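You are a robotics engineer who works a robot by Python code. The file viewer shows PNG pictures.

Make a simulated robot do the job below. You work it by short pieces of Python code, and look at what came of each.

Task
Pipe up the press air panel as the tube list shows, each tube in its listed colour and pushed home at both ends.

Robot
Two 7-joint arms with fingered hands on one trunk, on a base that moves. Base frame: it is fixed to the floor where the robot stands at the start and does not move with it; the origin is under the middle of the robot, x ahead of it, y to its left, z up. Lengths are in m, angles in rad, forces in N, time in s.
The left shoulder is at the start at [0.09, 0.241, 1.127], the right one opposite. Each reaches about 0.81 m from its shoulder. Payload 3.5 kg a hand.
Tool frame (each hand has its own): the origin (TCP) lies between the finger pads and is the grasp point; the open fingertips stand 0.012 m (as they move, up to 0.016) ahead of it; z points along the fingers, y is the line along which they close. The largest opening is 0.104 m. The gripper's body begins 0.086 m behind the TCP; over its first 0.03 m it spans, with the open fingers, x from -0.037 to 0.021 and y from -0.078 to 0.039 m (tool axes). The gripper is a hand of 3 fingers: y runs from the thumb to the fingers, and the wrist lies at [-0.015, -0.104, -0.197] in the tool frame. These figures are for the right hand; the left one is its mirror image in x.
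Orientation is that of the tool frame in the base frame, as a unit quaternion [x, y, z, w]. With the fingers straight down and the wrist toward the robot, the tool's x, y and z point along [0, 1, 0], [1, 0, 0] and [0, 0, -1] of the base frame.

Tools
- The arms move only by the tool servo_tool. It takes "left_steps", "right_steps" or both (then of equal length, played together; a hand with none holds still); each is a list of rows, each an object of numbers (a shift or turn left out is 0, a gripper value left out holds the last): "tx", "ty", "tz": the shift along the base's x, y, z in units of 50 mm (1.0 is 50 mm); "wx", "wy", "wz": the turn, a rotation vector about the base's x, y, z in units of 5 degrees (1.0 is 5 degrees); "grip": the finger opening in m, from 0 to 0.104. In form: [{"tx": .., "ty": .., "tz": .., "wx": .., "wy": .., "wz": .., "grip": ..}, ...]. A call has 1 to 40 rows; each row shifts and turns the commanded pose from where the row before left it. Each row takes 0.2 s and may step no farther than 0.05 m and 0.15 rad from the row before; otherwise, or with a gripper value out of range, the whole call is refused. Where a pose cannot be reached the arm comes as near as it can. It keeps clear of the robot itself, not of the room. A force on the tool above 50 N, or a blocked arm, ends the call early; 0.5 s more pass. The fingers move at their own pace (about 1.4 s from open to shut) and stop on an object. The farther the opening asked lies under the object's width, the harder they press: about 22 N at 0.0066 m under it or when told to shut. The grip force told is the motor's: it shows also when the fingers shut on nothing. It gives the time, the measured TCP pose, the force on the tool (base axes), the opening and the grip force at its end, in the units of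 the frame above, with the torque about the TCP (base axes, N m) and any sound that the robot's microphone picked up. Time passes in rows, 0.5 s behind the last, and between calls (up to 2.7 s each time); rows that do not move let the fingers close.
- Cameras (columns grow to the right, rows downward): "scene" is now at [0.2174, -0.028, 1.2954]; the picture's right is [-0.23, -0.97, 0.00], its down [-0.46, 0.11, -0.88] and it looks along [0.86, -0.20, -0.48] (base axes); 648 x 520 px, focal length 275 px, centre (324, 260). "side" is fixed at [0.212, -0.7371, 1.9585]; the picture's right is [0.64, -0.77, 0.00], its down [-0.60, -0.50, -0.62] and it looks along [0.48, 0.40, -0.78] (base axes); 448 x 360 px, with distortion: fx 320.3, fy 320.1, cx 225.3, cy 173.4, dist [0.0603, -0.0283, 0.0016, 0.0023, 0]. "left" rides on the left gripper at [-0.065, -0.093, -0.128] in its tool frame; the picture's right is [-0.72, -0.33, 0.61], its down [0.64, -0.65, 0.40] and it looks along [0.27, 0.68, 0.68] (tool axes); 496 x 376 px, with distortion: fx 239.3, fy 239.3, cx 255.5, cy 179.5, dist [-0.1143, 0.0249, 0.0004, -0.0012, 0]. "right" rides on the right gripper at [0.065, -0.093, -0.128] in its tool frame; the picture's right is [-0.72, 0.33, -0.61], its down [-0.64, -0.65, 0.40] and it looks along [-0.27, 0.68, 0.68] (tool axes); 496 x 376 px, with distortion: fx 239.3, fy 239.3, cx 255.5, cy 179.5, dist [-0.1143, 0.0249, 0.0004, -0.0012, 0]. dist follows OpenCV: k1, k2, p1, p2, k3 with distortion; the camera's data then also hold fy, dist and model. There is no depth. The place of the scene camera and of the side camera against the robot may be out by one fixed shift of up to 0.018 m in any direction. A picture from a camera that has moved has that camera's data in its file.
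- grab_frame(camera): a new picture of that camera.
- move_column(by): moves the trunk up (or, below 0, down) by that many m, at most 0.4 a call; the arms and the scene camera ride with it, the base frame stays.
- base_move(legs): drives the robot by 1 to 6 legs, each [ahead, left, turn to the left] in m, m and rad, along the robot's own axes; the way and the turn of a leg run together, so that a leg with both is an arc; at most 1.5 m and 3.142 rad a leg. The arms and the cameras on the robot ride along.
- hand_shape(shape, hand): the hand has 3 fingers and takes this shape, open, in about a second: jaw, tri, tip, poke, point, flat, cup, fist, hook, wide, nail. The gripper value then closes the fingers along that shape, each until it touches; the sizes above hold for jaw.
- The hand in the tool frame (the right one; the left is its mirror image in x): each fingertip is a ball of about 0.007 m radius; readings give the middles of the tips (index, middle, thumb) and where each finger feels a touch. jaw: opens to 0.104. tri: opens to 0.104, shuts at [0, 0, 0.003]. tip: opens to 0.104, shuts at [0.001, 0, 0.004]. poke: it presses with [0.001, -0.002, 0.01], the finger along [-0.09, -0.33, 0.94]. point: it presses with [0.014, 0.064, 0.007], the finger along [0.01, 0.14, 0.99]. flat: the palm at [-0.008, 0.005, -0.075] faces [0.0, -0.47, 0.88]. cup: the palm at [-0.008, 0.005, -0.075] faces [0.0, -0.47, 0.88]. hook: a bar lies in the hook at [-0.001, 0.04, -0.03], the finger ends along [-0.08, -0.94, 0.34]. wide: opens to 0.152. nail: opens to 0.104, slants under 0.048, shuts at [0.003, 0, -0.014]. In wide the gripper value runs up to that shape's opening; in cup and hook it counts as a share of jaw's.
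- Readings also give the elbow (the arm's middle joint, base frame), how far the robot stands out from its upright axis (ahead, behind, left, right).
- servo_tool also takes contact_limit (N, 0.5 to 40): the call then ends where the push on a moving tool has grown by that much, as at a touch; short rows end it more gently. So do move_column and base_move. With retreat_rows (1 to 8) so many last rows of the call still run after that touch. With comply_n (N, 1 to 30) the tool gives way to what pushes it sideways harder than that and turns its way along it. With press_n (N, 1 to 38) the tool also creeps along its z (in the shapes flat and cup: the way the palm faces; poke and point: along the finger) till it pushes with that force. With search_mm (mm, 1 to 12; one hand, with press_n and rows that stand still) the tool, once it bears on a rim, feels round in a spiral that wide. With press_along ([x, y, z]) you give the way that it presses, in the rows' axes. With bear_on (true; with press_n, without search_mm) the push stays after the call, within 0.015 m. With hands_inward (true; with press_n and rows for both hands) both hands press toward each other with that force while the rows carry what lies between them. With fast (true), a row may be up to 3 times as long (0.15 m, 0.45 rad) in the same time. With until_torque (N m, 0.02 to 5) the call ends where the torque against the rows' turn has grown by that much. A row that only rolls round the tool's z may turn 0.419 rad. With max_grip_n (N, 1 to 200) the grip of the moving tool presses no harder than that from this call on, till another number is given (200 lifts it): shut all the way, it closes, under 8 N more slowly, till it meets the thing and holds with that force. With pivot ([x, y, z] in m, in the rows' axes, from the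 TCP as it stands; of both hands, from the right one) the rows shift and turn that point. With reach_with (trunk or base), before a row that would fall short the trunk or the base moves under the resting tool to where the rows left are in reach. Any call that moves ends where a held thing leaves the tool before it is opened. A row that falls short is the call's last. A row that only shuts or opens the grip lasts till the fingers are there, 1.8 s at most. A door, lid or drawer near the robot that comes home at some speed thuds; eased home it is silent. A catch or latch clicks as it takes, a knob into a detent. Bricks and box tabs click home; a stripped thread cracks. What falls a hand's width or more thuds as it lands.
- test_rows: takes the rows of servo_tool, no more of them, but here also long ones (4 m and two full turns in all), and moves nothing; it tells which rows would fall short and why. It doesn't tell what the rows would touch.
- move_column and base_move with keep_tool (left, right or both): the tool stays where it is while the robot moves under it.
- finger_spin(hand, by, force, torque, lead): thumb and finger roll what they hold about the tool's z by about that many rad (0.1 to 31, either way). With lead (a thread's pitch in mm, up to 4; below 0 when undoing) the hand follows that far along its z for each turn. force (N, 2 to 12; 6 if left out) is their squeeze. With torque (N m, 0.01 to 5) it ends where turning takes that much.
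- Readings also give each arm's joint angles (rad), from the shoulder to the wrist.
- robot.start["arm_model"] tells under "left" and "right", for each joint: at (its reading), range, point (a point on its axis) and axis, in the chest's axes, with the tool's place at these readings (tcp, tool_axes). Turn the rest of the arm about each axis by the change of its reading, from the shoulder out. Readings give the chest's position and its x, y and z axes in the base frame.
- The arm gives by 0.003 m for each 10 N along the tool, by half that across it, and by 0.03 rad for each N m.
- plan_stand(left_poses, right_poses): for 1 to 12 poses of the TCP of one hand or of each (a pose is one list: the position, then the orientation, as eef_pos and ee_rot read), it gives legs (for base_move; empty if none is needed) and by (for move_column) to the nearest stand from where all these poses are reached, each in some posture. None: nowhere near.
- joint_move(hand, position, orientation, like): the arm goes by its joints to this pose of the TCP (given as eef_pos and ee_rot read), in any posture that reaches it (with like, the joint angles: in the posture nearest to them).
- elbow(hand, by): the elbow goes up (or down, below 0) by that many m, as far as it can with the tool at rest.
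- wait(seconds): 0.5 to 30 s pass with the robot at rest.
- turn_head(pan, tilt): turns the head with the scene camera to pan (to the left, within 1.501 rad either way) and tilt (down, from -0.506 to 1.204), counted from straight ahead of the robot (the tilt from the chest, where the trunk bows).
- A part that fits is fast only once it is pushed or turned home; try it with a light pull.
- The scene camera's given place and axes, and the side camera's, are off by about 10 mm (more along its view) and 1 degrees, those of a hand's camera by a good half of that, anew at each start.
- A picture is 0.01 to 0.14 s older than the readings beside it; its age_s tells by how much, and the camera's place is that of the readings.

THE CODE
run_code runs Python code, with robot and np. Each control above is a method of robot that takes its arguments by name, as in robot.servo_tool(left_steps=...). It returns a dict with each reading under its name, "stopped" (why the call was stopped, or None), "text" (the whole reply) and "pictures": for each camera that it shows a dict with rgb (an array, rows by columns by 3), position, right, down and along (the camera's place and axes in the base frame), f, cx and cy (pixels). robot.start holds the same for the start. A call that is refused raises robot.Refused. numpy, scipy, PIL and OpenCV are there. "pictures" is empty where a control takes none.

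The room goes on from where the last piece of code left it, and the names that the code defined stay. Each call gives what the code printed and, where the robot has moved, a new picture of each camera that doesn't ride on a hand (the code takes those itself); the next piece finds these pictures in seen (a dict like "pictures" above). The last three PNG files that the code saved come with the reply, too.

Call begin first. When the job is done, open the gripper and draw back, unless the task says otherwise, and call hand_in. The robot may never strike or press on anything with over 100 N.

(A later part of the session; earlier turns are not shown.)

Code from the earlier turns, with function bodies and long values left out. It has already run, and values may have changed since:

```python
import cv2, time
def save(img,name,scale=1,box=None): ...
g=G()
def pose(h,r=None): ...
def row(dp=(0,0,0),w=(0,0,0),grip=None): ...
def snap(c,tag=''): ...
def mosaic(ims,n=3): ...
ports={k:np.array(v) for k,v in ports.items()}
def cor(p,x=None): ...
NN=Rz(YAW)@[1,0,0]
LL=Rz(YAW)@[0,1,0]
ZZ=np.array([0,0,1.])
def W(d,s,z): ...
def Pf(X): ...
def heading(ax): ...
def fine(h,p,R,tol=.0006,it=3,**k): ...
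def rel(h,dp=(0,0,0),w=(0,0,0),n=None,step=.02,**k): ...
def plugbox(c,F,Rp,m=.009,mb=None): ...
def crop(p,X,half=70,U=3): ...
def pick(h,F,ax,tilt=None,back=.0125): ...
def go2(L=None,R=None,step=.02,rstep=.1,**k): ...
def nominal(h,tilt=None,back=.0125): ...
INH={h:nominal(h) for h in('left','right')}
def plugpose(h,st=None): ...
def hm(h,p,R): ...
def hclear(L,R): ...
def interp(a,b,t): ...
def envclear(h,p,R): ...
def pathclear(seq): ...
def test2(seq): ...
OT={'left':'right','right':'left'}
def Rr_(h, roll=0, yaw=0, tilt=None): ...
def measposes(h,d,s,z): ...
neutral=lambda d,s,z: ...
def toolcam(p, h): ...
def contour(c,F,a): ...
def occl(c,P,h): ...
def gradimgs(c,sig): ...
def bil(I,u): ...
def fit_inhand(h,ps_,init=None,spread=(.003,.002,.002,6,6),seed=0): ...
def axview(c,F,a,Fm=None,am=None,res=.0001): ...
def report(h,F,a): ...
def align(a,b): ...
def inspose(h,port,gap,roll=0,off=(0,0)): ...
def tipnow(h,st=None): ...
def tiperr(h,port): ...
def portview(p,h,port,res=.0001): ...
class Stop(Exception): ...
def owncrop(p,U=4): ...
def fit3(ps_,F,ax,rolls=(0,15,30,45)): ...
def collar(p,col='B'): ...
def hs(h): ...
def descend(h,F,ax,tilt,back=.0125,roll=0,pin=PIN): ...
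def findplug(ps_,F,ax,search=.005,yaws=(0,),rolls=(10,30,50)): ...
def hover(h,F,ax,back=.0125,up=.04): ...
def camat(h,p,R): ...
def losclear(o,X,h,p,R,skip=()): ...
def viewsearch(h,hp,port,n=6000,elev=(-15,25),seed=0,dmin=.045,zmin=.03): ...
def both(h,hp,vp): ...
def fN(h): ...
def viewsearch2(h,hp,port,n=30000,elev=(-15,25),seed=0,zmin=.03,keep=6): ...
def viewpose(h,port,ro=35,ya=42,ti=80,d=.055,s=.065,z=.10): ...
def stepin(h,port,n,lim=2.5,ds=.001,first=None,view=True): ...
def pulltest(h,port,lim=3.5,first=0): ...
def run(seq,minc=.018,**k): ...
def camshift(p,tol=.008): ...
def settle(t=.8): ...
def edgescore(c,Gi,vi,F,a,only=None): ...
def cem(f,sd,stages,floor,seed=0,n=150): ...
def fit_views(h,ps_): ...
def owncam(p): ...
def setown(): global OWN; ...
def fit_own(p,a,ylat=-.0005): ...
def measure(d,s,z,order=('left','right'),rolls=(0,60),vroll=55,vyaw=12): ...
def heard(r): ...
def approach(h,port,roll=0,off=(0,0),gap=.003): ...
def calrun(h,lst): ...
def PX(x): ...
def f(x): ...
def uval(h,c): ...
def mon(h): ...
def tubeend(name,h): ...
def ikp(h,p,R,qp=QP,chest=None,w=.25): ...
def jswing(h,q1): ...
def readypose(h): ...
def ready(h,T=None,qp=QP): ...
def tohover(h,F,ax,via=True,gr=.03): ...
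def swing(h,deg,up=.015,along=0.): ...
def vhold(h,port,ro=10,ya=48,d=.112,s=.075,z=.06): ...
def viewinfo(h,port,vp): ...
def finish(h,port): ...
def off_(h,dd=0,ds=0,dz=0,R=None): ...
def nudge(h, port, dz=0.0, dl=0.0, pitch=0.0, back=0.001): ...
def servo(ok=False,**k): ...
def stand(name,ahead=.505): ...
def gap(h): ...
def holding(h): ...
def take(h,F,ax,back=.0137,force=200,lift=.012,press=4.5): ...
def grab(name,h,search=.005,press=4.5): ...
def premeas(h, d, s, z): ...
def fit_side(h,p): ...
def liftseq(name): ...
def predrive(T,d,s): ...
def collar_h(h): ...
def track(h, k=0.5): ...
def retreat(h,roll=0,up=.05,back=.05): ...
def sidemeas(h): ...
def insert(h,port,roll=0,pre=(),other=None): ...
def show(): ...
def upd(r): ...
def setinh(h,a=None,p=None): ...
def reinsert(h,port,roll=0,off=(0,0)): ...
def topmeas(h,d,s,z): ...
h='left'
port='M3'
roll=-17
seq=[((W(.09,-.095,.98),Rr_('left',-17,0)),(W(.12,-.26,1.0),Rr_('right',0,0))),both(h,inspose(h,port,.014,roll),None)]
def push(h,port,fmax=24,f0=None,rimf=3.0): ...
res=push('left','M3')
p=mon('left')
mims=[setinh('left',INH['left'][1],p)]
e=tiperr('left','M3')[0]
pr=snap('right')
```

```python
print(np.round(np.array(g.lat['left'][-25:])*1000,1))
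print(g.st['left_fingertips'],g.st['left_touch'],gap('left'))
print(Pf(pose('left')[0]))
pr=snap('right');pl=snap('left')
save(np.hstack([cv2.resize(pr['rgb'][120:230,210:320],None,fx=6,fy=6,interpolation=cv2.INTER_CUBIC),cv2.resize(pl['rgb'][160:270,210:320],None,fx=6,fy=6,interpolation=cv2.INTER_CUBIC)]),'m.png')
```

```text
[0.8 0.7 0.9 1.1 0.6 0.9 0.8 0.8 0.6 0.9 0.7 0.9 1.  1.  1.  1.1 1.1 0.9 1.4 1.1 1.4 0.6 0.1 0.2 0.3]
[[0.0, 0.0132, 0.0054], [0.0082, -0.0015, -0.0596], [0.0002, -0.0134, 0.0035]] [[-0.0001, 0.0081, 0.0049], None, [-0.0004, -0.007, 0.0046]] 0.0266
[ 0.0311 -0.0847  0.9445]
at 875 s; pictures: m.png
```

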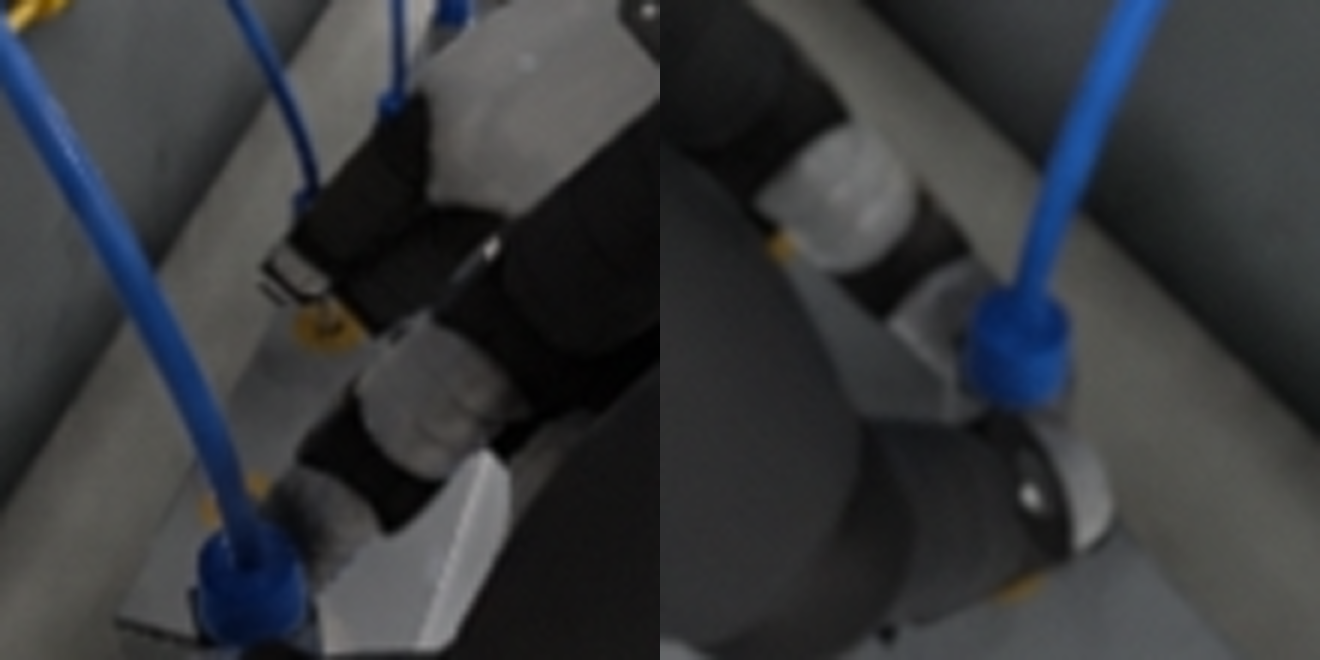

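```python
def portview2(p,h,port):
    im=portview(p,h,port);c=cor(p);P=ports[port];v=c['position']-P;n=np.cross(NN,v);n/=np.linalg.norm(n)
    if n[2]>0:n=-n
    C=P-NN*.012;b=np.cross(n,NN);o=c['position'];pt,Rt=pose(h,p['st'])
    for k in (0,2):
        X=pt+Rt@np.array(p['st'][h+'_fingertips'][k]);Y=o+(X-o)*((C-o)@b)/((X-o)@b)-C
        cv2.circle(im,(int(Y@NN/.0001+280),int(Y@n/.0001+170)),70,(255,255,0),1)
    return im
mims=[]
for i in range(3):
    pr=snap('right');mims.append(portview2(pr,'left','M3'));print(Pf(pose('left')[0]),pr.get('age_s'));mon('left')
    if i<2: servo(left_steps=[row(-NN*.003),row()]);settle(.6)
save(mosaic(mims,2),'m.png')
```

```text
[ 0.0311 -0.0847  0.9445] 0.034
   left t 874.6 collar [269.17 217.27] u 270.0 gf 10.0 w 0.0056
[ 0.0334 -0.0851  0.9438] 0.021
   left t 875.8 collar [269.18 217.32] u 270.0 gf 10.0 w 0.0056
[ 0.0372 -0.0846  0.9453] 0.024
   left t 876.8 collar [269.14 217.45] u 269.9 gf 10.3 w 0.0056
at 877 s; pictures: scene, side, m.png
```

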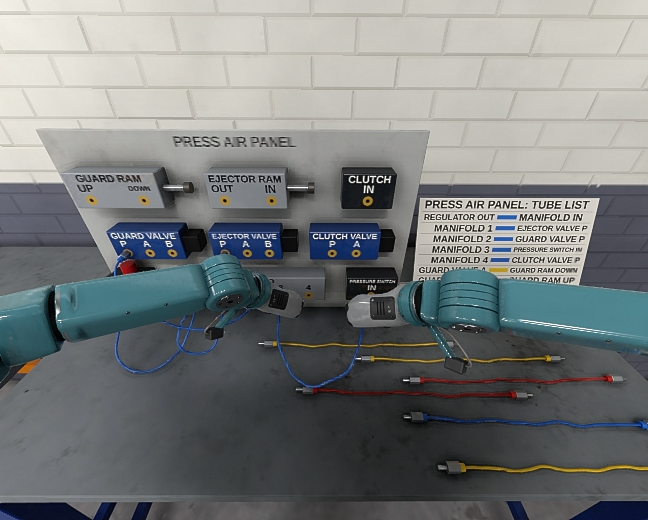

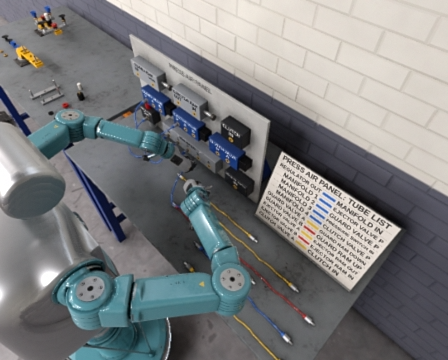

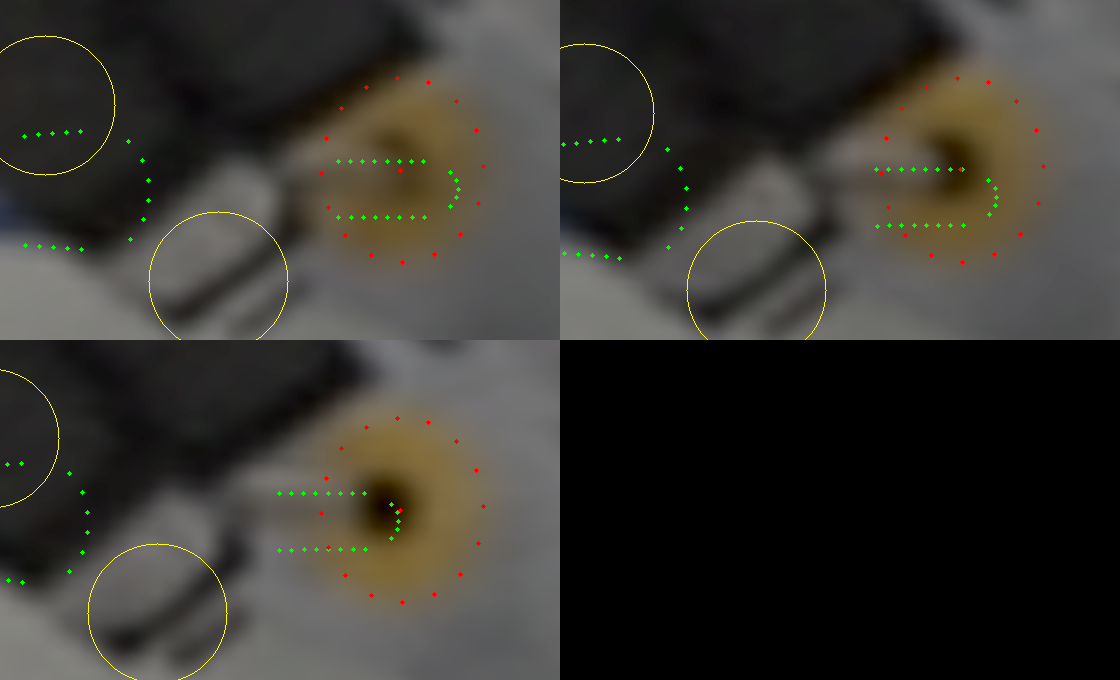

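```python
for h_,p_,log in g.ins:
    print(h_,p_,' '.join('[%s|%s]'%(','.join('%.1f'%v for v in e),','.join('%.1f'%v for v in f)) for e,f in log))
T=[]
for i in range(6):
    r=servo(left_steps=[row(ZZ*.0003*(-1)**i)]);
    T.append([np.r_[np.array(r[h+'_fingertips'])[[0,2]].ravel(),r[h+'_touch'][0],r[h+'_touch'][2]] for h in('left','right')])
T=np.array(T)*1000;print(T.mean(0).round(2),T.std(0).round(2))
```

```text
right MIN [-0.3,0.1,1.7|0.4,-0.3,-0.2] [-2.6,0.8,2.8|0.7,-0.4,0.1] [-3.0,-0.5,1.9|0.9,-2.0,0.3] [-3.3,-0.4,2.4|1.9,-1.3,-0.1] [-5.0,-0.7,2.6|2.5,-1.5,0.8] [-4.8,0.1,2.2|3.4,-1.5,0.4] [-5.5,-0.8,2.7|4.3,-1.3,0.6] [-8.8,-1.4,2.2|3.1,-0.9,0.6] [-8.9,-0.8,3.2|4.7,-0.8,0.9] [-9.4,-0.5,3.3|8.0,-1.4,2.0] [-11.2,-1.1,3.4|10.3,-2.3,1.9] [-11.4,0.0,4.0|12.5,-3.1,3.4] [-12.6,0.3,3.1|15.5,-4.0,3.6] [-16.9,-0.1,3.1|11.2,-3.9,2.6]
right M1 [-6.5,-1.8,1.9|4.1,-1.1,1.3] [-7.0,-1.7,2.3|7.3,-1.6,0.9] [-8.5,-1.3,0.9|10.2,-0.2,1.8] [-8.5,-1.3,1.3|12.8,-1.8,2.4] [-11.1,-0.7,1.1|17.3,-2.1,2.7] [-12.1,-1.7,1.6|17.0,-0.2,2.9] [-13.3,-1.9,1.6|19.6,-1.3,4.4] [-16.5,-2.1,2.1|16.2,-0.3,3.9]
left EP [-6.9,0.2,-0.4|1.7,1.0,0.1] [-9.9,1.9,0.1|5.3,-0.2,-0.2] [-10.4,-0.5,-0.2|6.3,-0.1,-0.4] [-11.2,-1.4,0.1|8.8,0.0,-0.2] [-12.2,-1.4,-0.2|11.3,-0.2,0.4] [-14.5,-0.2,-0.4|9.3,-0.1,0.6]
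left GP [-0.1,-1.4,-1.3|0.2,0.3,-0.5] [0.2,-0.3,0.0|-0.4,0.0,-0.0] [-1.7,-0.2,0.2|0.7,-0.2,-0.5] [-4.5,-0.4,-1.2|2.7,-0.1,-0.2] [-7.1,-1.0,-1.6|1.6,-0.6,-1.0] [-8.7,-0.1,-0.1|2.6,0.2,-0.0] [-9.9,-1.2,0.1|2.9,-0.3,-0.4] [-11.8,-1.0,0.2|5.0,-1.0,0.2] [-12.8,-0.4,0.5|7.2,-0.8,0.5] [-14.2,-1.6,-0.0|9.5,-1.1,0.5] [-15.0,-2.5,-0.8|11.7,-0.5,-0.1] [-18.7,-1.4,0.6|9.4,-1.1,-0.2]
right M2 [1.4,-0.4,1.8|0.2,0.2,-0.4] [-0.3,-0.5,0.6|0.9,-0.0,-0.4] [-2.5,0.2,0.3|2.4,0.1,-0.4] [-4.0,1.1,-0.2|4.6,0.2,-0.2] [-4.6,1.4,0.8|3.9,0.0,-0.4] [-6.5,1.6,1.9|5.4,-0.3,-0.3] [-6.4,1.2,0.4|9.0,-0.3,-0.1] [-8.3,1.8,-0.4|12.1,-0.9,0.4] [-11.9,0.1,0.3|9.5,-0.5,-0.2]
[[  0.    13.2    5.4    0.2  -13.4    3.5    0.13   8.27   5.03   0.03  -6.75   3.77]
 [  0.5   12.8    4.     0.53 -12.17   1.7    0.28   9.03   3.97   0.25  -7.22   3.43]] [[0.   0.   0.   0.   0.   0.   0.38 0.33 0.21 0.3  0.35 0.24]
 [0.   0.   0.   0.33 0.19 0.28 0.56 0.38 0.33 0.62 0.38 0.38]]
at 879 s; pictures: scene, side
```

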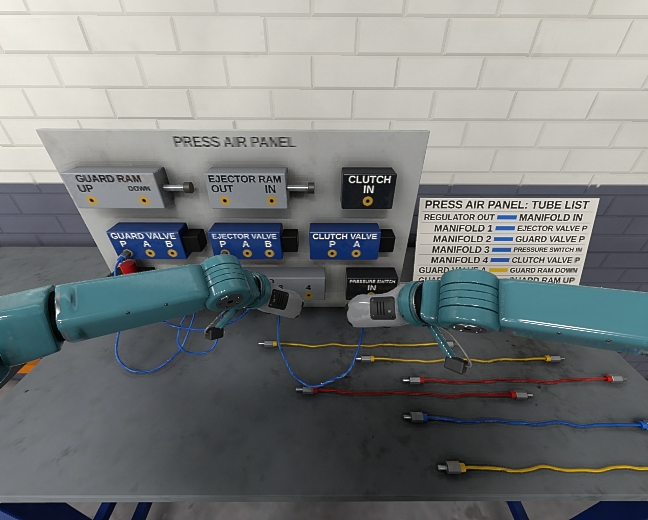

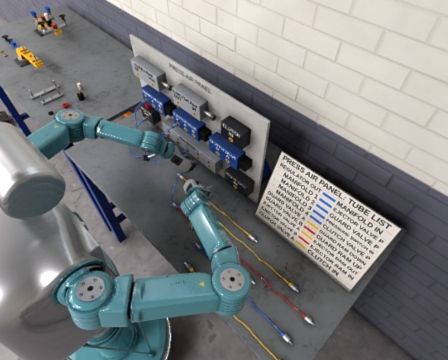

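```python
servo(left_steps=[row(-NN*.01)]*2)
L,R=premeas('left',.10,-.23,1.02)
run([((W(.09,-.095,.98),Rr_('left',-17,0)),(W(.12,-.26,1.0),Rr_('right',0,0))),((L[0],Rr_('left',-17,0)),R)],step=.025,rstep=.13);settle(.6)
PV=[snap('right')];PO=[mon('left')]
run([((L[0],Rr_('left',28,0)),R)],step=.025,rstep=.1);settle(.6)
PV.append(snap('right'));PO.append(mon('left'))
run([((L[0],Rr_('left',0,0)),R)],step=.025,rstep=.1);settle(.6)
PV.append(snap('right'));PO.append(mon('left'));mon('right')
out=[]
for p in PV:
    F0,a0,u0=nominal('left');c=toolcam(p,'left');v=c['position']-F0;print('view dir',(v@a0).round(3),v[1].round(3),(v@u0).round(3))
    out.append(axview(c,F0,a0,F0,a0))
save(mosaic(out,2),'m.png')
```

```text
   left t 882.5 collar [269.71 215.51] u 271.5 gf 9.8 w 0.0064
   left t 885.1 collar [274.61 216.58] u 275.8 gf 9.8 w 0.0063
   left t 887.0 collar [269.22 215.94] u 270.8 gf 10.5 w 0.0064
   right t 887.0 collar [251.33 216.87] u 252.5 gf 9.6 w 0.0124
view dir -0.061 0.2 0.032
view dir -0.059 0.162 -0.114
view dir -0.061 0.201 -0.024
at 887 s; pictures: scene, side, m.png
```

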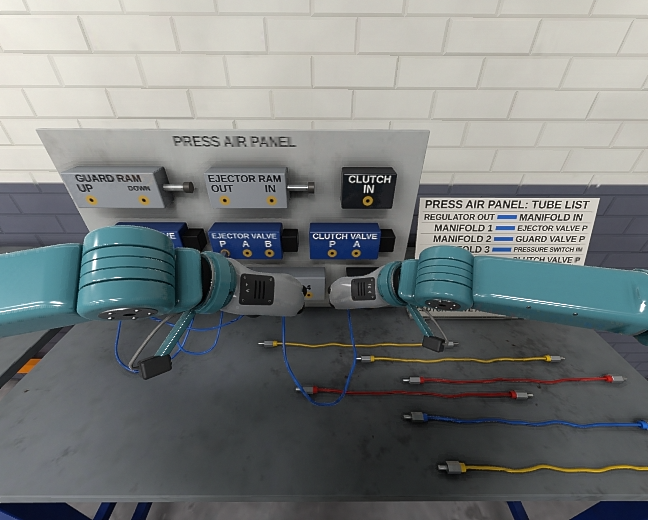

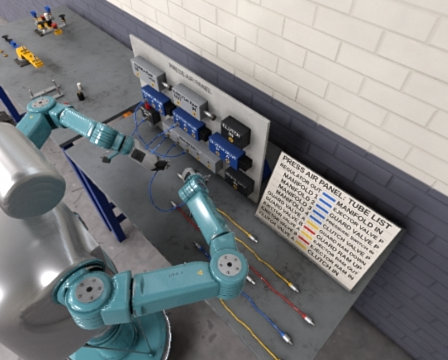

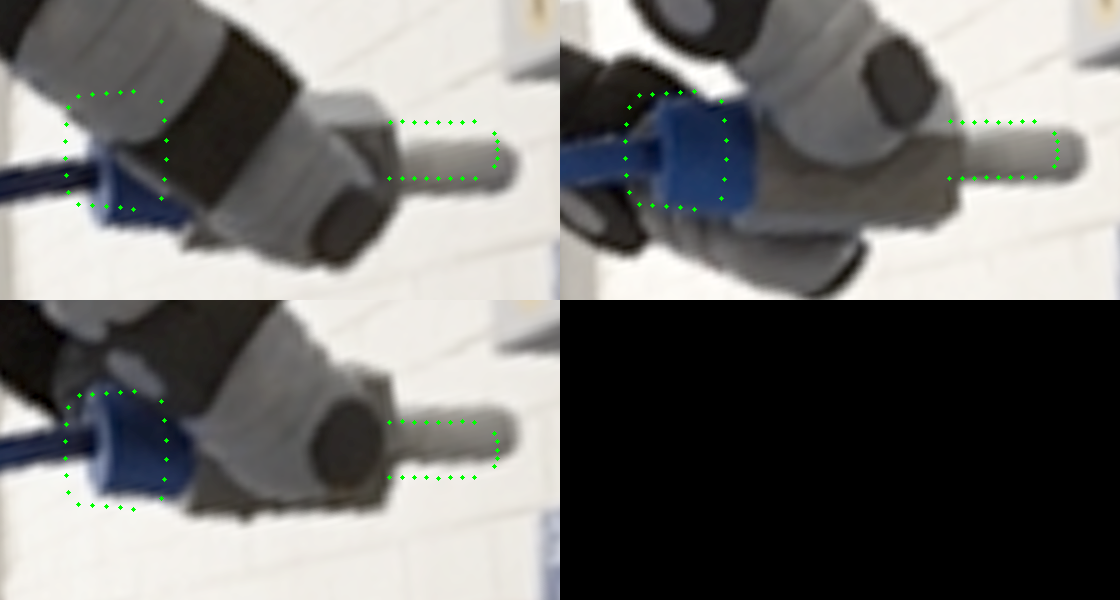

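```python
def natyaw(h,a):
    ft=np.array(g.st[h+'_fingertips']);D=ft[0]-ft[2];a=a.copy();a[1]=0;a/=np.linalg.norm(a)
    ay=np.clip(-(D@a)/D[1],-.075,-.04);a[1]=ay;return a/np.linalg.norm(a)
def sidemeas(h):
    settle(.5);pv=snap(OT[h]);a,im=fit_side(h,pv);a=natyaw(h,a);im2=setinh(h,a,mon(h));mims.extend([im,im2])
mims=[];sidemeas('left')
h='left';port='M3';roll=-17
seq=[((W(.09,-.095,.98),Rr_('left',-17,0)),(W(.11,-.24,1.0),Rr_('right',0,0))),both(h,inspose(h,port,.014,roll),None)]
print(pathclear(seq),test2(seq+[both(h,inspose(h,port,-.03,roll),None)]))
run(seq,step=.025,rstep=.13);settle(.5)
p=mon(h);mims.append(setinh(h,INH[h][1],p))
approach(h,port,roll,gap=.003);settle(.5);print(fN(h),tiperr(h,port))
pr=snap('right');mims.append(portview2(pr,h,port))
save(mosaic([cv2.resize(m,(560,340)) for m in mims],2),'m.png')
```

```text
left tip vs nominal (fwd,left,up) mm [2.2 0.  1.5] yaw 0.0 pitch up 0.4
   left t 887.5 collar [269.18 215.95] u 270.7 gf 9.6 w 0.0064
ylat 0.6 left tip vs nominal (fwd,left,up) mm [2.3 0.2 0.4] yaw 3.9 pitch up 0.4
[[0.035 0.079 0.103 0.148]
 [0.041 0.033 0.068 0.18 ]] every row is in reach
left  (5 rows)
   left t 890.6 collar [269.51 215.72] u 271.2 gf 10.0 w 0.0064
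ylat 0.7 left tip vs nominal (fwd,left,up) mm [ 2.7  0.2 -0.1] yaw 3.9 pitch up 0.4
approach err [-0.1 -0.3 -0.5] [0.5 0.6 0.7] [-0.2 -0. ]
[-0.1  0.3  0.3] (array([3.5, 0.6, 0.9]), array([-0.1, -0. ]))
at 895 s; pictures: scene, side, m.png
```

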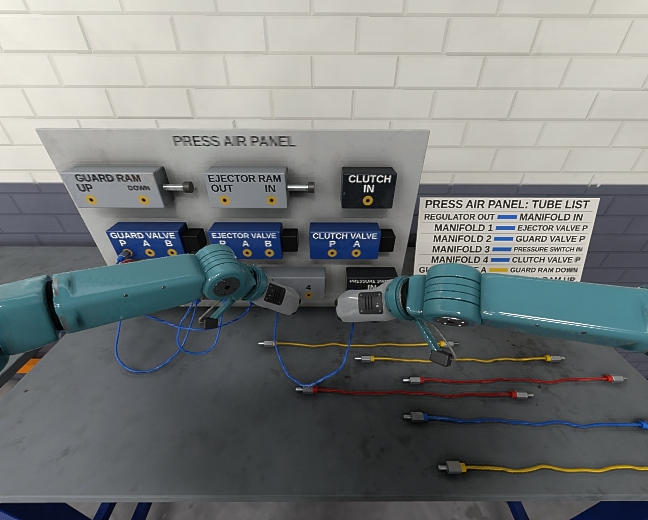

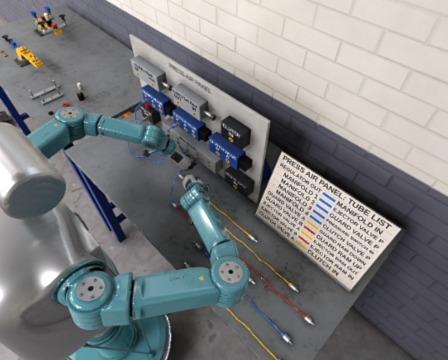

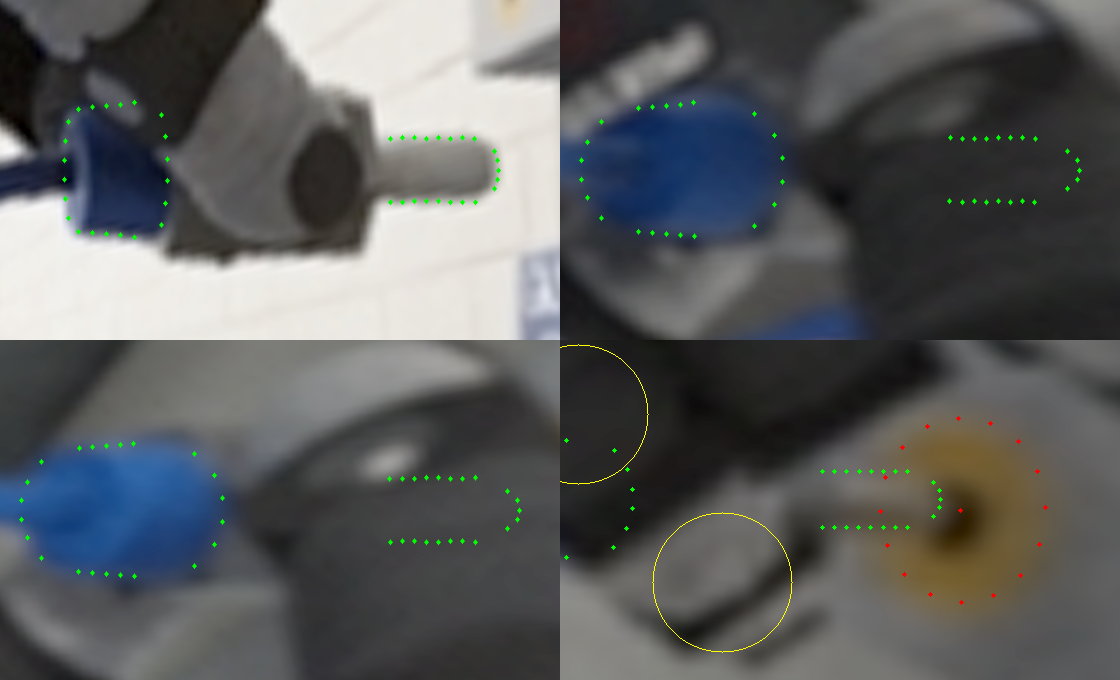

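```python
servo(left_steps=[row(-ZZ*.0014-LL*.0003),row()]);settle(.5)
pr=snap('right');mims=[portview2(pr,h,port)];print(tiperr(h,port))
res=push('left','M3');print(res)
if res=='snap':
    ok=finish('left','M3');g.done['M3']=ok;print(ok)
settle(.5)
pr=snap('right');mims.append(portview2(pr,h,port))
save(mosaic(mims,2),'m.png')
```

```text
(array([ 3.6, -1.7, -1. ]), array([-0.2, -0. ]))
  [ 2.1 -1.6 -0.6] [-0.4 -0.1  0. ] 10;  [ 1.7 -0.9 -1.1] [ 0.   0.2 -0.1] 10;  [-0.8 -0.3 -1.2] [ 0.  -0.2  0.2] 10;  [-3.  -0.2 -1.3] [0.5 0.3 0.4] 10;  [-2.8 -0.3 -2. ] [1.5 0.9 0.6] 10;  [-3.3 -0.2 -1.8] [2.3 1.  0.5] 10;  [-4.  -0.2 -0.9] [1.3 0.6 0.3] 11;  [-5.8 -0.2 -0.5] [ 4.1 -0.3 -0.2] 22;  [-7.4 -0.6 -1.7] [3.3 0.  0.2] 22;  [-8.9 -1.1 -1.7] [6.4 0.  0.1] 22;  [-10.2  -1.2  -1.7] [8.2 0.5 0.4] 22;  [-12.1  -1.6  -1.4] [11.6  0.6  1.9] 22;  [-12.8  -1.8  -1.9] [15.   1.1  2.6] 22;SOUND: heard: snap
  [-16.1  -1.2  -1.5] [11.9  0.2  2.1] 22;
snap
eased [-13.6   0.1  -0.4] [ 1.2 -0.4  0.8]
pull [-12.3  -0.6  -2.6] [-1.8 -1.5  1.8]
pull [-11.7  -0.2  -3.1] [-4.7 -0.5  2.5]
True
at 914 s; pictures: scene, side, m.png
```

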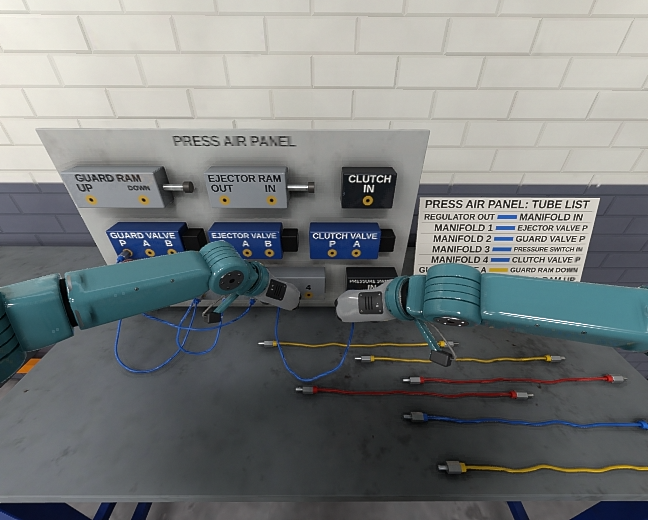

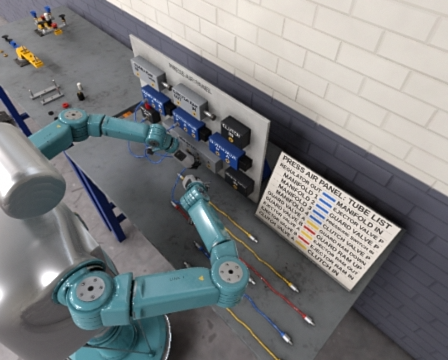

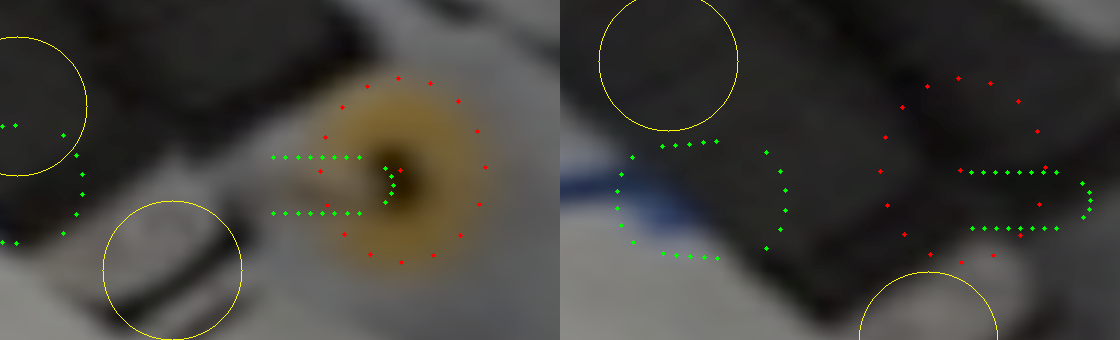

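```python
g.mishaps.append('M3 plug touched the port rim 3 times (<=7 N) before it went in')
retreat('left',-17)
run([premeas('right',.11,-.15,1.03)],step=.025,rstep=.13)
mims=[];sidemeas('right')
save(mosaic(mims,2),'m.png')
```

```text
right tip vs nominal (fwd,left,up) mm [5.7 0.  2.1] yaw 0.0 pitch up 0.8
   right t 919.5 collar [250.67 216.68] u 251.7 gf 10.0 w 0.011
ylat 1.3 right tip vs nominal (fwd,left,up) mm [4.5 1.1 0.7] yaw -2.3 pitch up 0.8
at 919 s; pictures: scene, side, m.png
```

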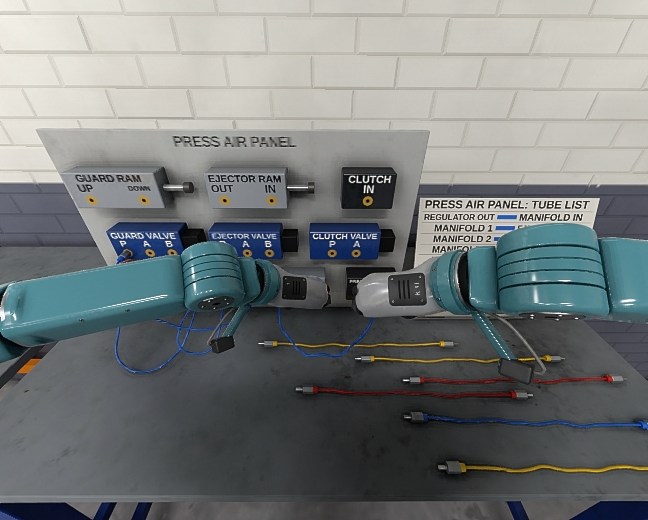

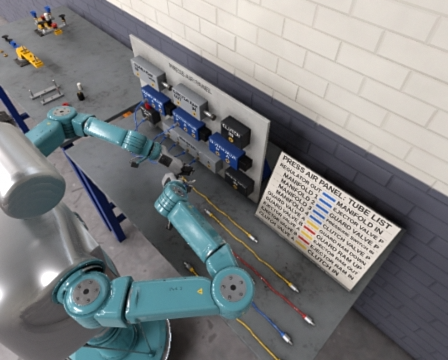

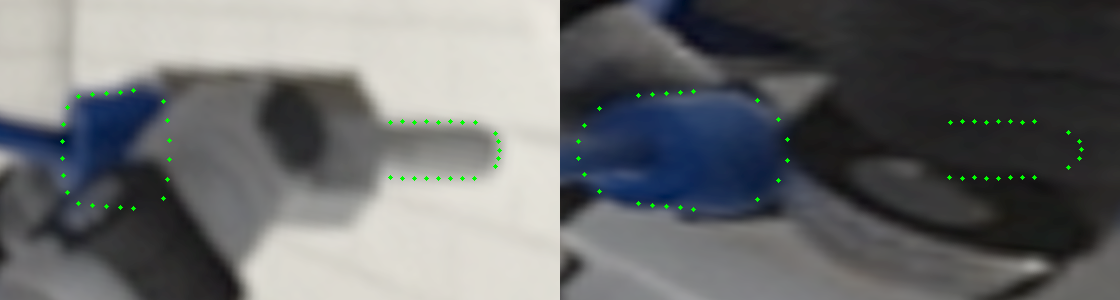

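```python
def prep(h,port,roll=0,pre=(),other=None,gap_=.003):
    global mims
    seq=list(pre)+[both(h,inspose(h,port,.014,roll),other)]
    t=test2(seq+[both(h,inspose(h,port,-.03,roll),None)]);print(pathclear(seq),t)
    if not t.startswith('every'): raise Stop(t)
    run(seq,step=.025,rstep=.13);settle(.5);mims.append(setinh(h,INH[h][1],mon(h)));approach(h,port,roll,gap=gap_);settle(.5);print('F',fN(h),tiperr(h,port))
    g.pv=snap(OT[h]);mims.append(portview2(g.pv,h,port));showm()
def showm(n=2): save(mosaic([cv2.resize(m,(560,340)) if m.shape[:2]!=(340,560) else m for m in mims],n),'m.png')
def goin(h,port,dl=0,dz=0):
    global mims
    mims=[]
    if dl or dz: servo(**{h+'_steps':[row(ZZ*dz/1000+LL*dl/1000),row()]});settle(.5);mims.append(portview2(snap(OT[h]),h,port))
    res=push(h,port);print(res)
    if res!='snap':
        settle(.5);mims.append(portview2(snap(OT[h]),h,port));showm();raise Stop(res)
    ok=finish(h,port);g.done[port]=ok;print('pull ok',ok)
mims=[]
prep('right','PS',0,pre=[((W(.11,-.15,1.05),Rr_('left',15,15,60)),(W(.08,-.30,.98),Rr_('right',0,0)))],other=viewpose('right','PS'))
save(g.pv['rgb'],'r.png',2)
```

```text
[[0.042 0.069 0.106 0.168]
 [0.033 0.035 0.059 0.119]] every row is in reach
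left  (7 rows)
   right t 923.2 collar [251.22 216.7 ] u 252.3 gf 10.1 w 0.011
ylat 1.3 right tip vs nominal (fwd,left,up) mm [4.8 1.1 0.6] yaw -2.3 pitch up 0.8
approach err [-0.1 -0.5 -0.3] [0.7 0.8 0.4] [ 0.  -0.2]
F [-0.2 -0.5 -0.5] (array([ 1.9, -0.8,  1.4]), array([ 0. , -0.2]))
at 927 s; pictures: scene, side, m.png, r.png
```

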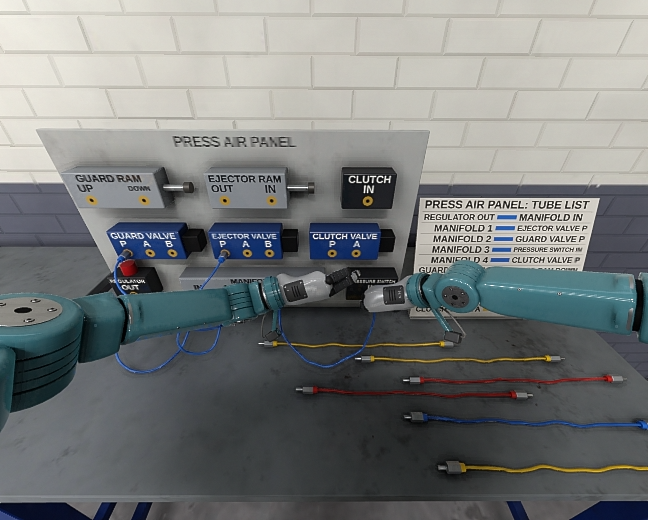

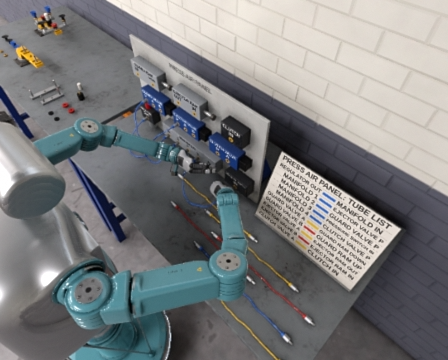

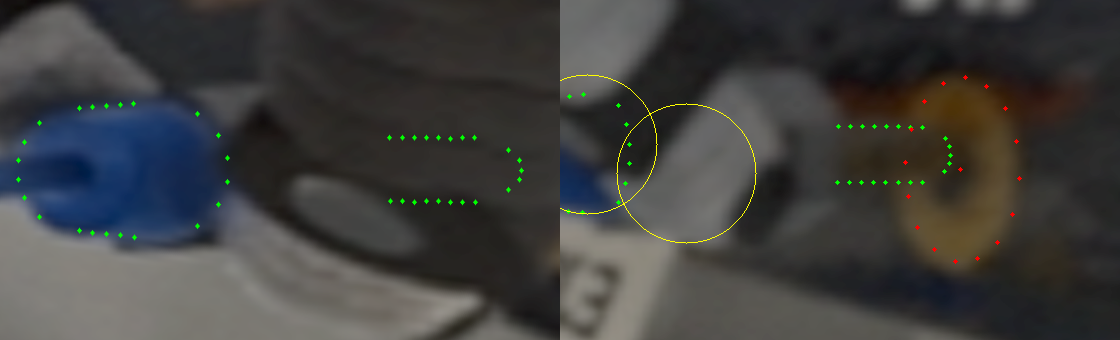

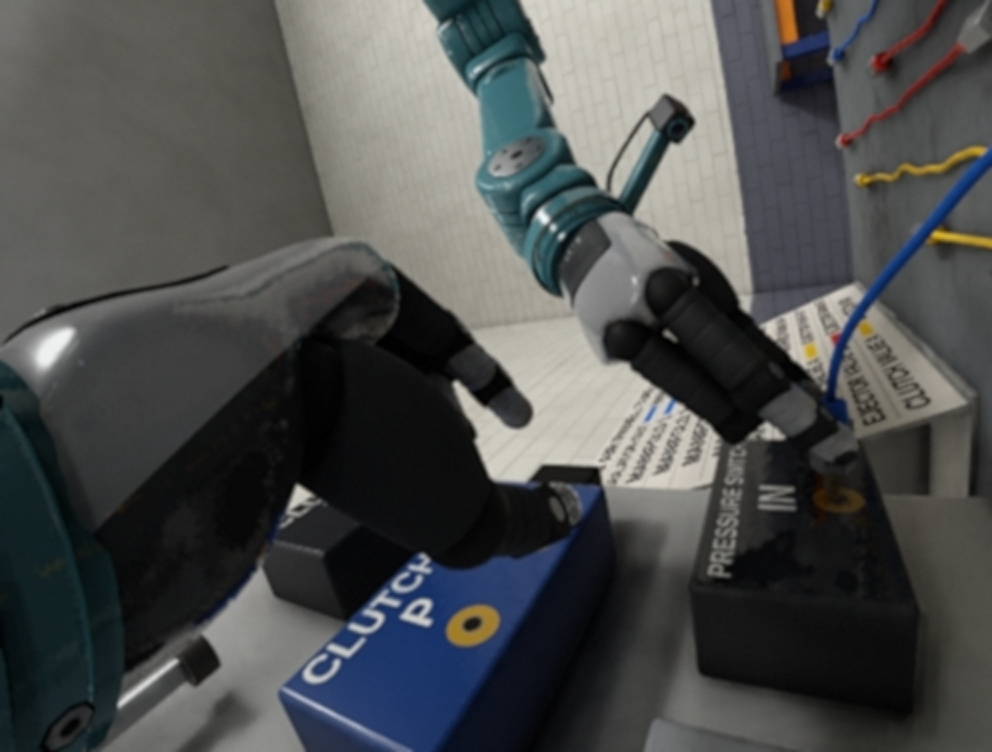

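```python
goin('right','PS',0,-1.8)
showm()
```

```text
[ 2.2  0.2 -0.3] [ 0.1  0.1 -0.3] 10;  [ 1.  -0.7 -0.9] [ 0.1 -0.4 -0.3] 10;  [-0.8 -1.9 -1.1] [ 0.4 -0.6  0.1] 10;  [-1.7 -1.2 -0.1] [2.1 0.  0. ] 10;  [-2.6 -0.7 -0.7] [ 1.8 -0.5 -0. ] 11;  [-4.3 -0.5 -0.4] [ 2.8 -0.2  0.1] 22;  [-6.4 -1.6 -1.3] [ 3.   0.5 -0.2] 22;  [-7.1 -0.5 -1.9] [ 4.3 -0.1  0.2] 22;  [-8.2  0.8 -2. ] [ 7.4 -0.4  0.2] 22;  [-9.8  0.2 -2.2] [10.6 -0.8  0.8] 21;  [-10.6  -0.1  -1.1] [12.1 -0.5  0.6] 22;SOUND: heard: snap
  [-13.9  -0.9  -0.3] [ 9.  -0.2  0.6] 22;
snap
eased [-13.4  -1.   -1. ] [2.  1.  0.7]
pull [-11.9  -0.7  -2.1] [-2.4  0.2  1.3]
pull [-11.7  -0.8  -1.9] [-3.9  0.9  0.3]
pull ok True
at 944 s; pictures: scene, side, m.png
```

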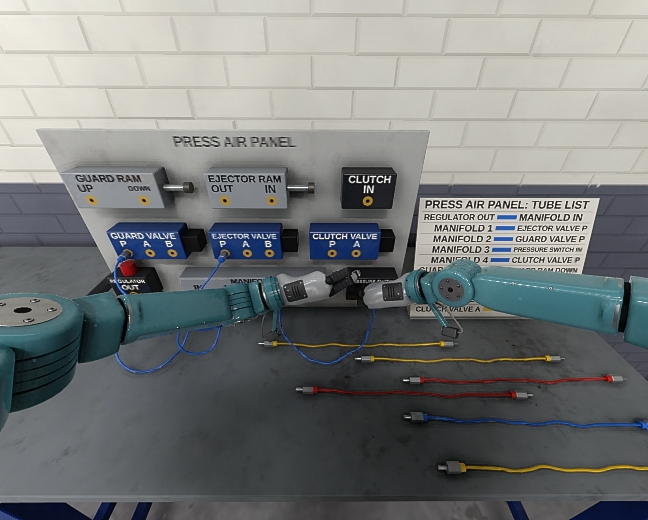

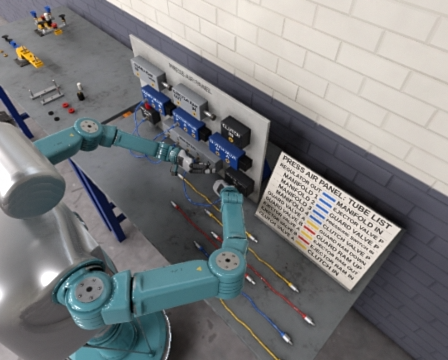

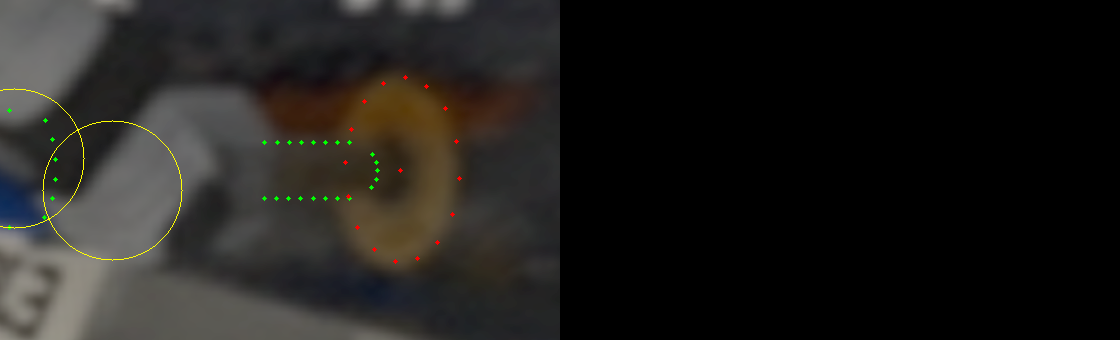

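```python
run([((W(.13,-.16,1.09),Rr_('left',15,15,60)),None)],step=.025,rstep=.13)
retreat('right',0)
run([((W(.19,-.07,1.13),Rr_('left',0,0)),(W(.19,-.31,1.13),Rr_('right',0,0)))],step=.035,rstep=.14)
settle(.5);save(snap('scene')['rgb'],'s.png',2)
```

```text
at 951 s; pictures: scene, side, s.png
```

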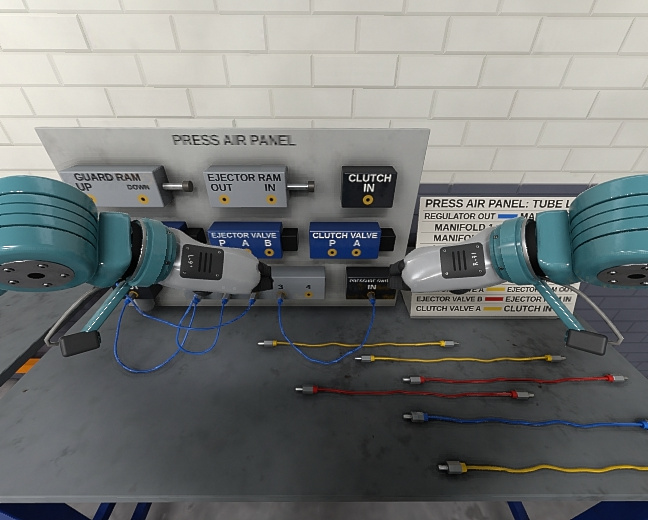

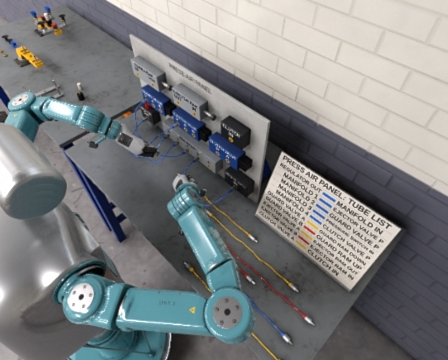

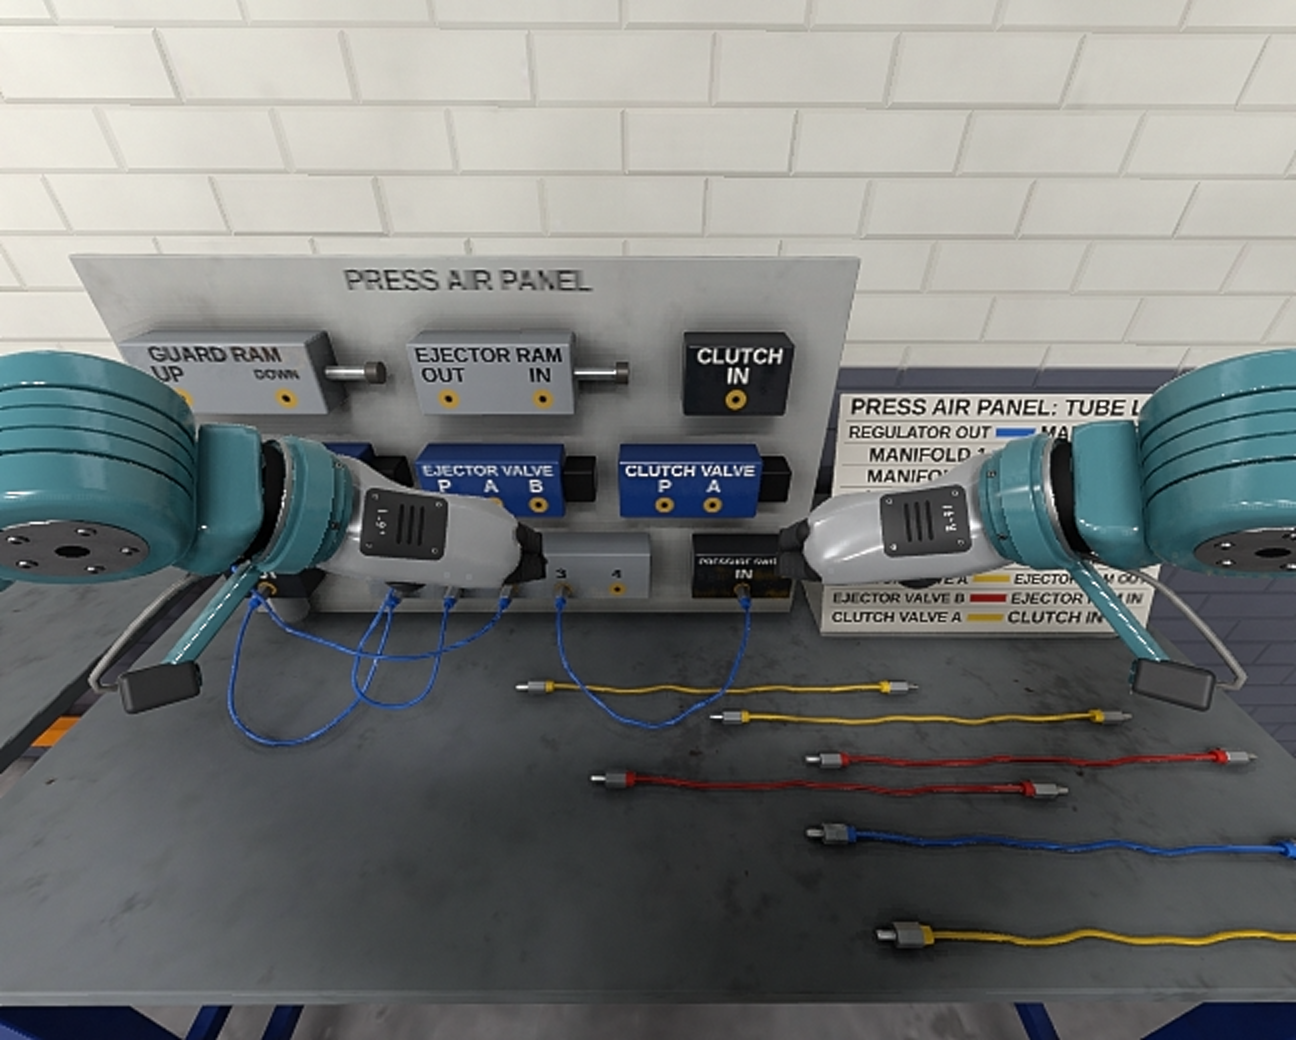

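```python
COL='B';ims=[];fims=[]
stand('B5');ready('left');ready('right')
grab('B5','right')
save(mosaic(fims,1),'f.png');save(mosaic(ims,4),'o.png')
```

```text
base [ 0.7593 -0.5145  0.4753]
left [ 1.43  1.31 -1.34  2.31  0.92 -0.81 -0.27] 0.0 [0.2545 0.1962 0.15   1.21  ]
[1.407, 1.311, -1.306, 2.311, 0.923, -0.812, -0.276]
right [ 1.43  1.29 -1.33  2.33  0.89 -0.83 -0.23] 0.0 [0.2546 0.1962 0.2721 1.2087]
[1.405, 1.297, -1.307, 2.328, 0.888, -0.833, -0.237]
plug [array([ 0.2665, -0.7715]), array([ 0.2642, -0.7754])] yaw -92.0 roll 37 e 10.3
plug [array([ 0.2637, -0.7753])] yaw -91.4 roll 41 e 12.2
touch at [ 0.6  0.1 -1.8] True [None, None, [0.0024, -0.0263, 0.0119]]
[-0.6 -0.3  3.9]
   right t 965.0 collar [250.41 219.78] u 253.1 gf 21.7 w 0.0192
   right t 966.2 collar [249.58 219.88] u 252.3 gf 9.6 w 0.0175
at 966 s; pictures: scene, side, f.png, o.png
```

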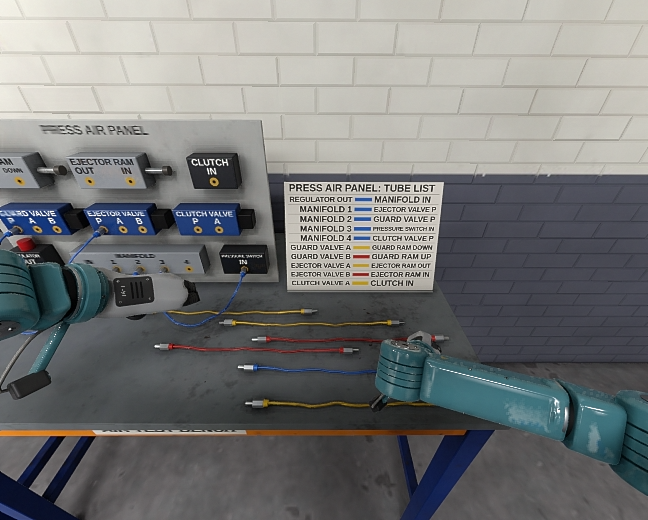

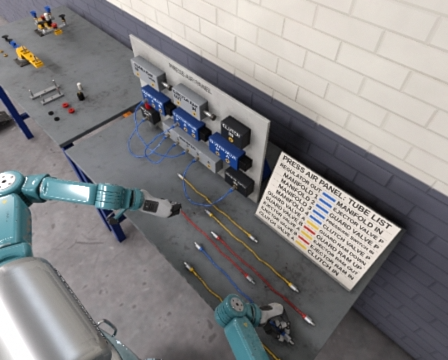

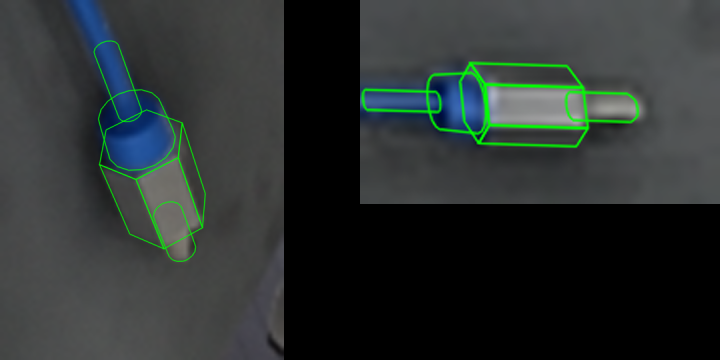

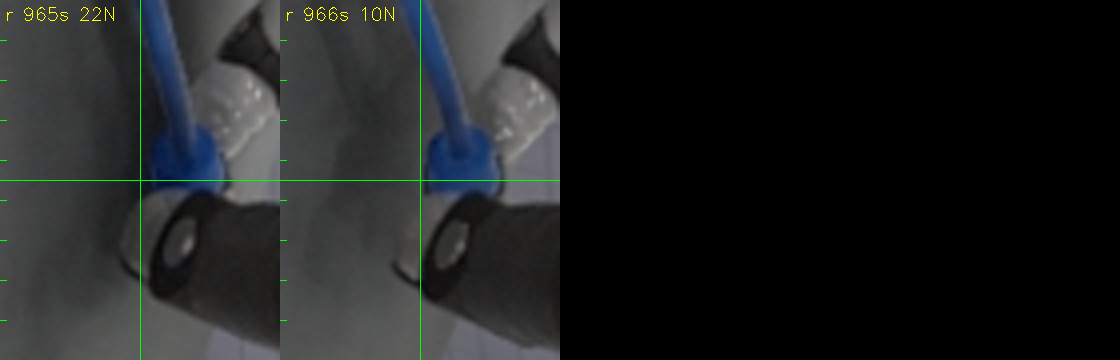

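```python
ims=[];fims=[]
swing('right',40);settle(.5);mon('right')
grab('B5','left',.0075)
save(mosaic(fims,1),'f.png');save(mosaic(ims,4),'o.png')
```

```text
right t 968.7 collar [247.91 220.39] u 250.9 gf 9.7 w 0.0155
plug [array([ 0.2544, -0.3522]), array([ 0.2529, -0.3504])] yaw 88.3 roll 70 e 11.5
plug [array([ 0.2532, -0.3501])] yaw 88.6 roll 14 e 16.3
touch at [-0.8 -0.4 -0.5] True [[-0.0029, 0.0242, 0.0131], None, None]
[-1.2 -0.   6.6]
   left t 977.4 collar [270.06 219.92] u 269.6 gf 22.0 w 0.0082
   left t 978.8 collar [270.44 224.89] u 267.5 gf 10.0 w 0.0068
at 979 s; pictures: scene, side, f.png, o.png
```

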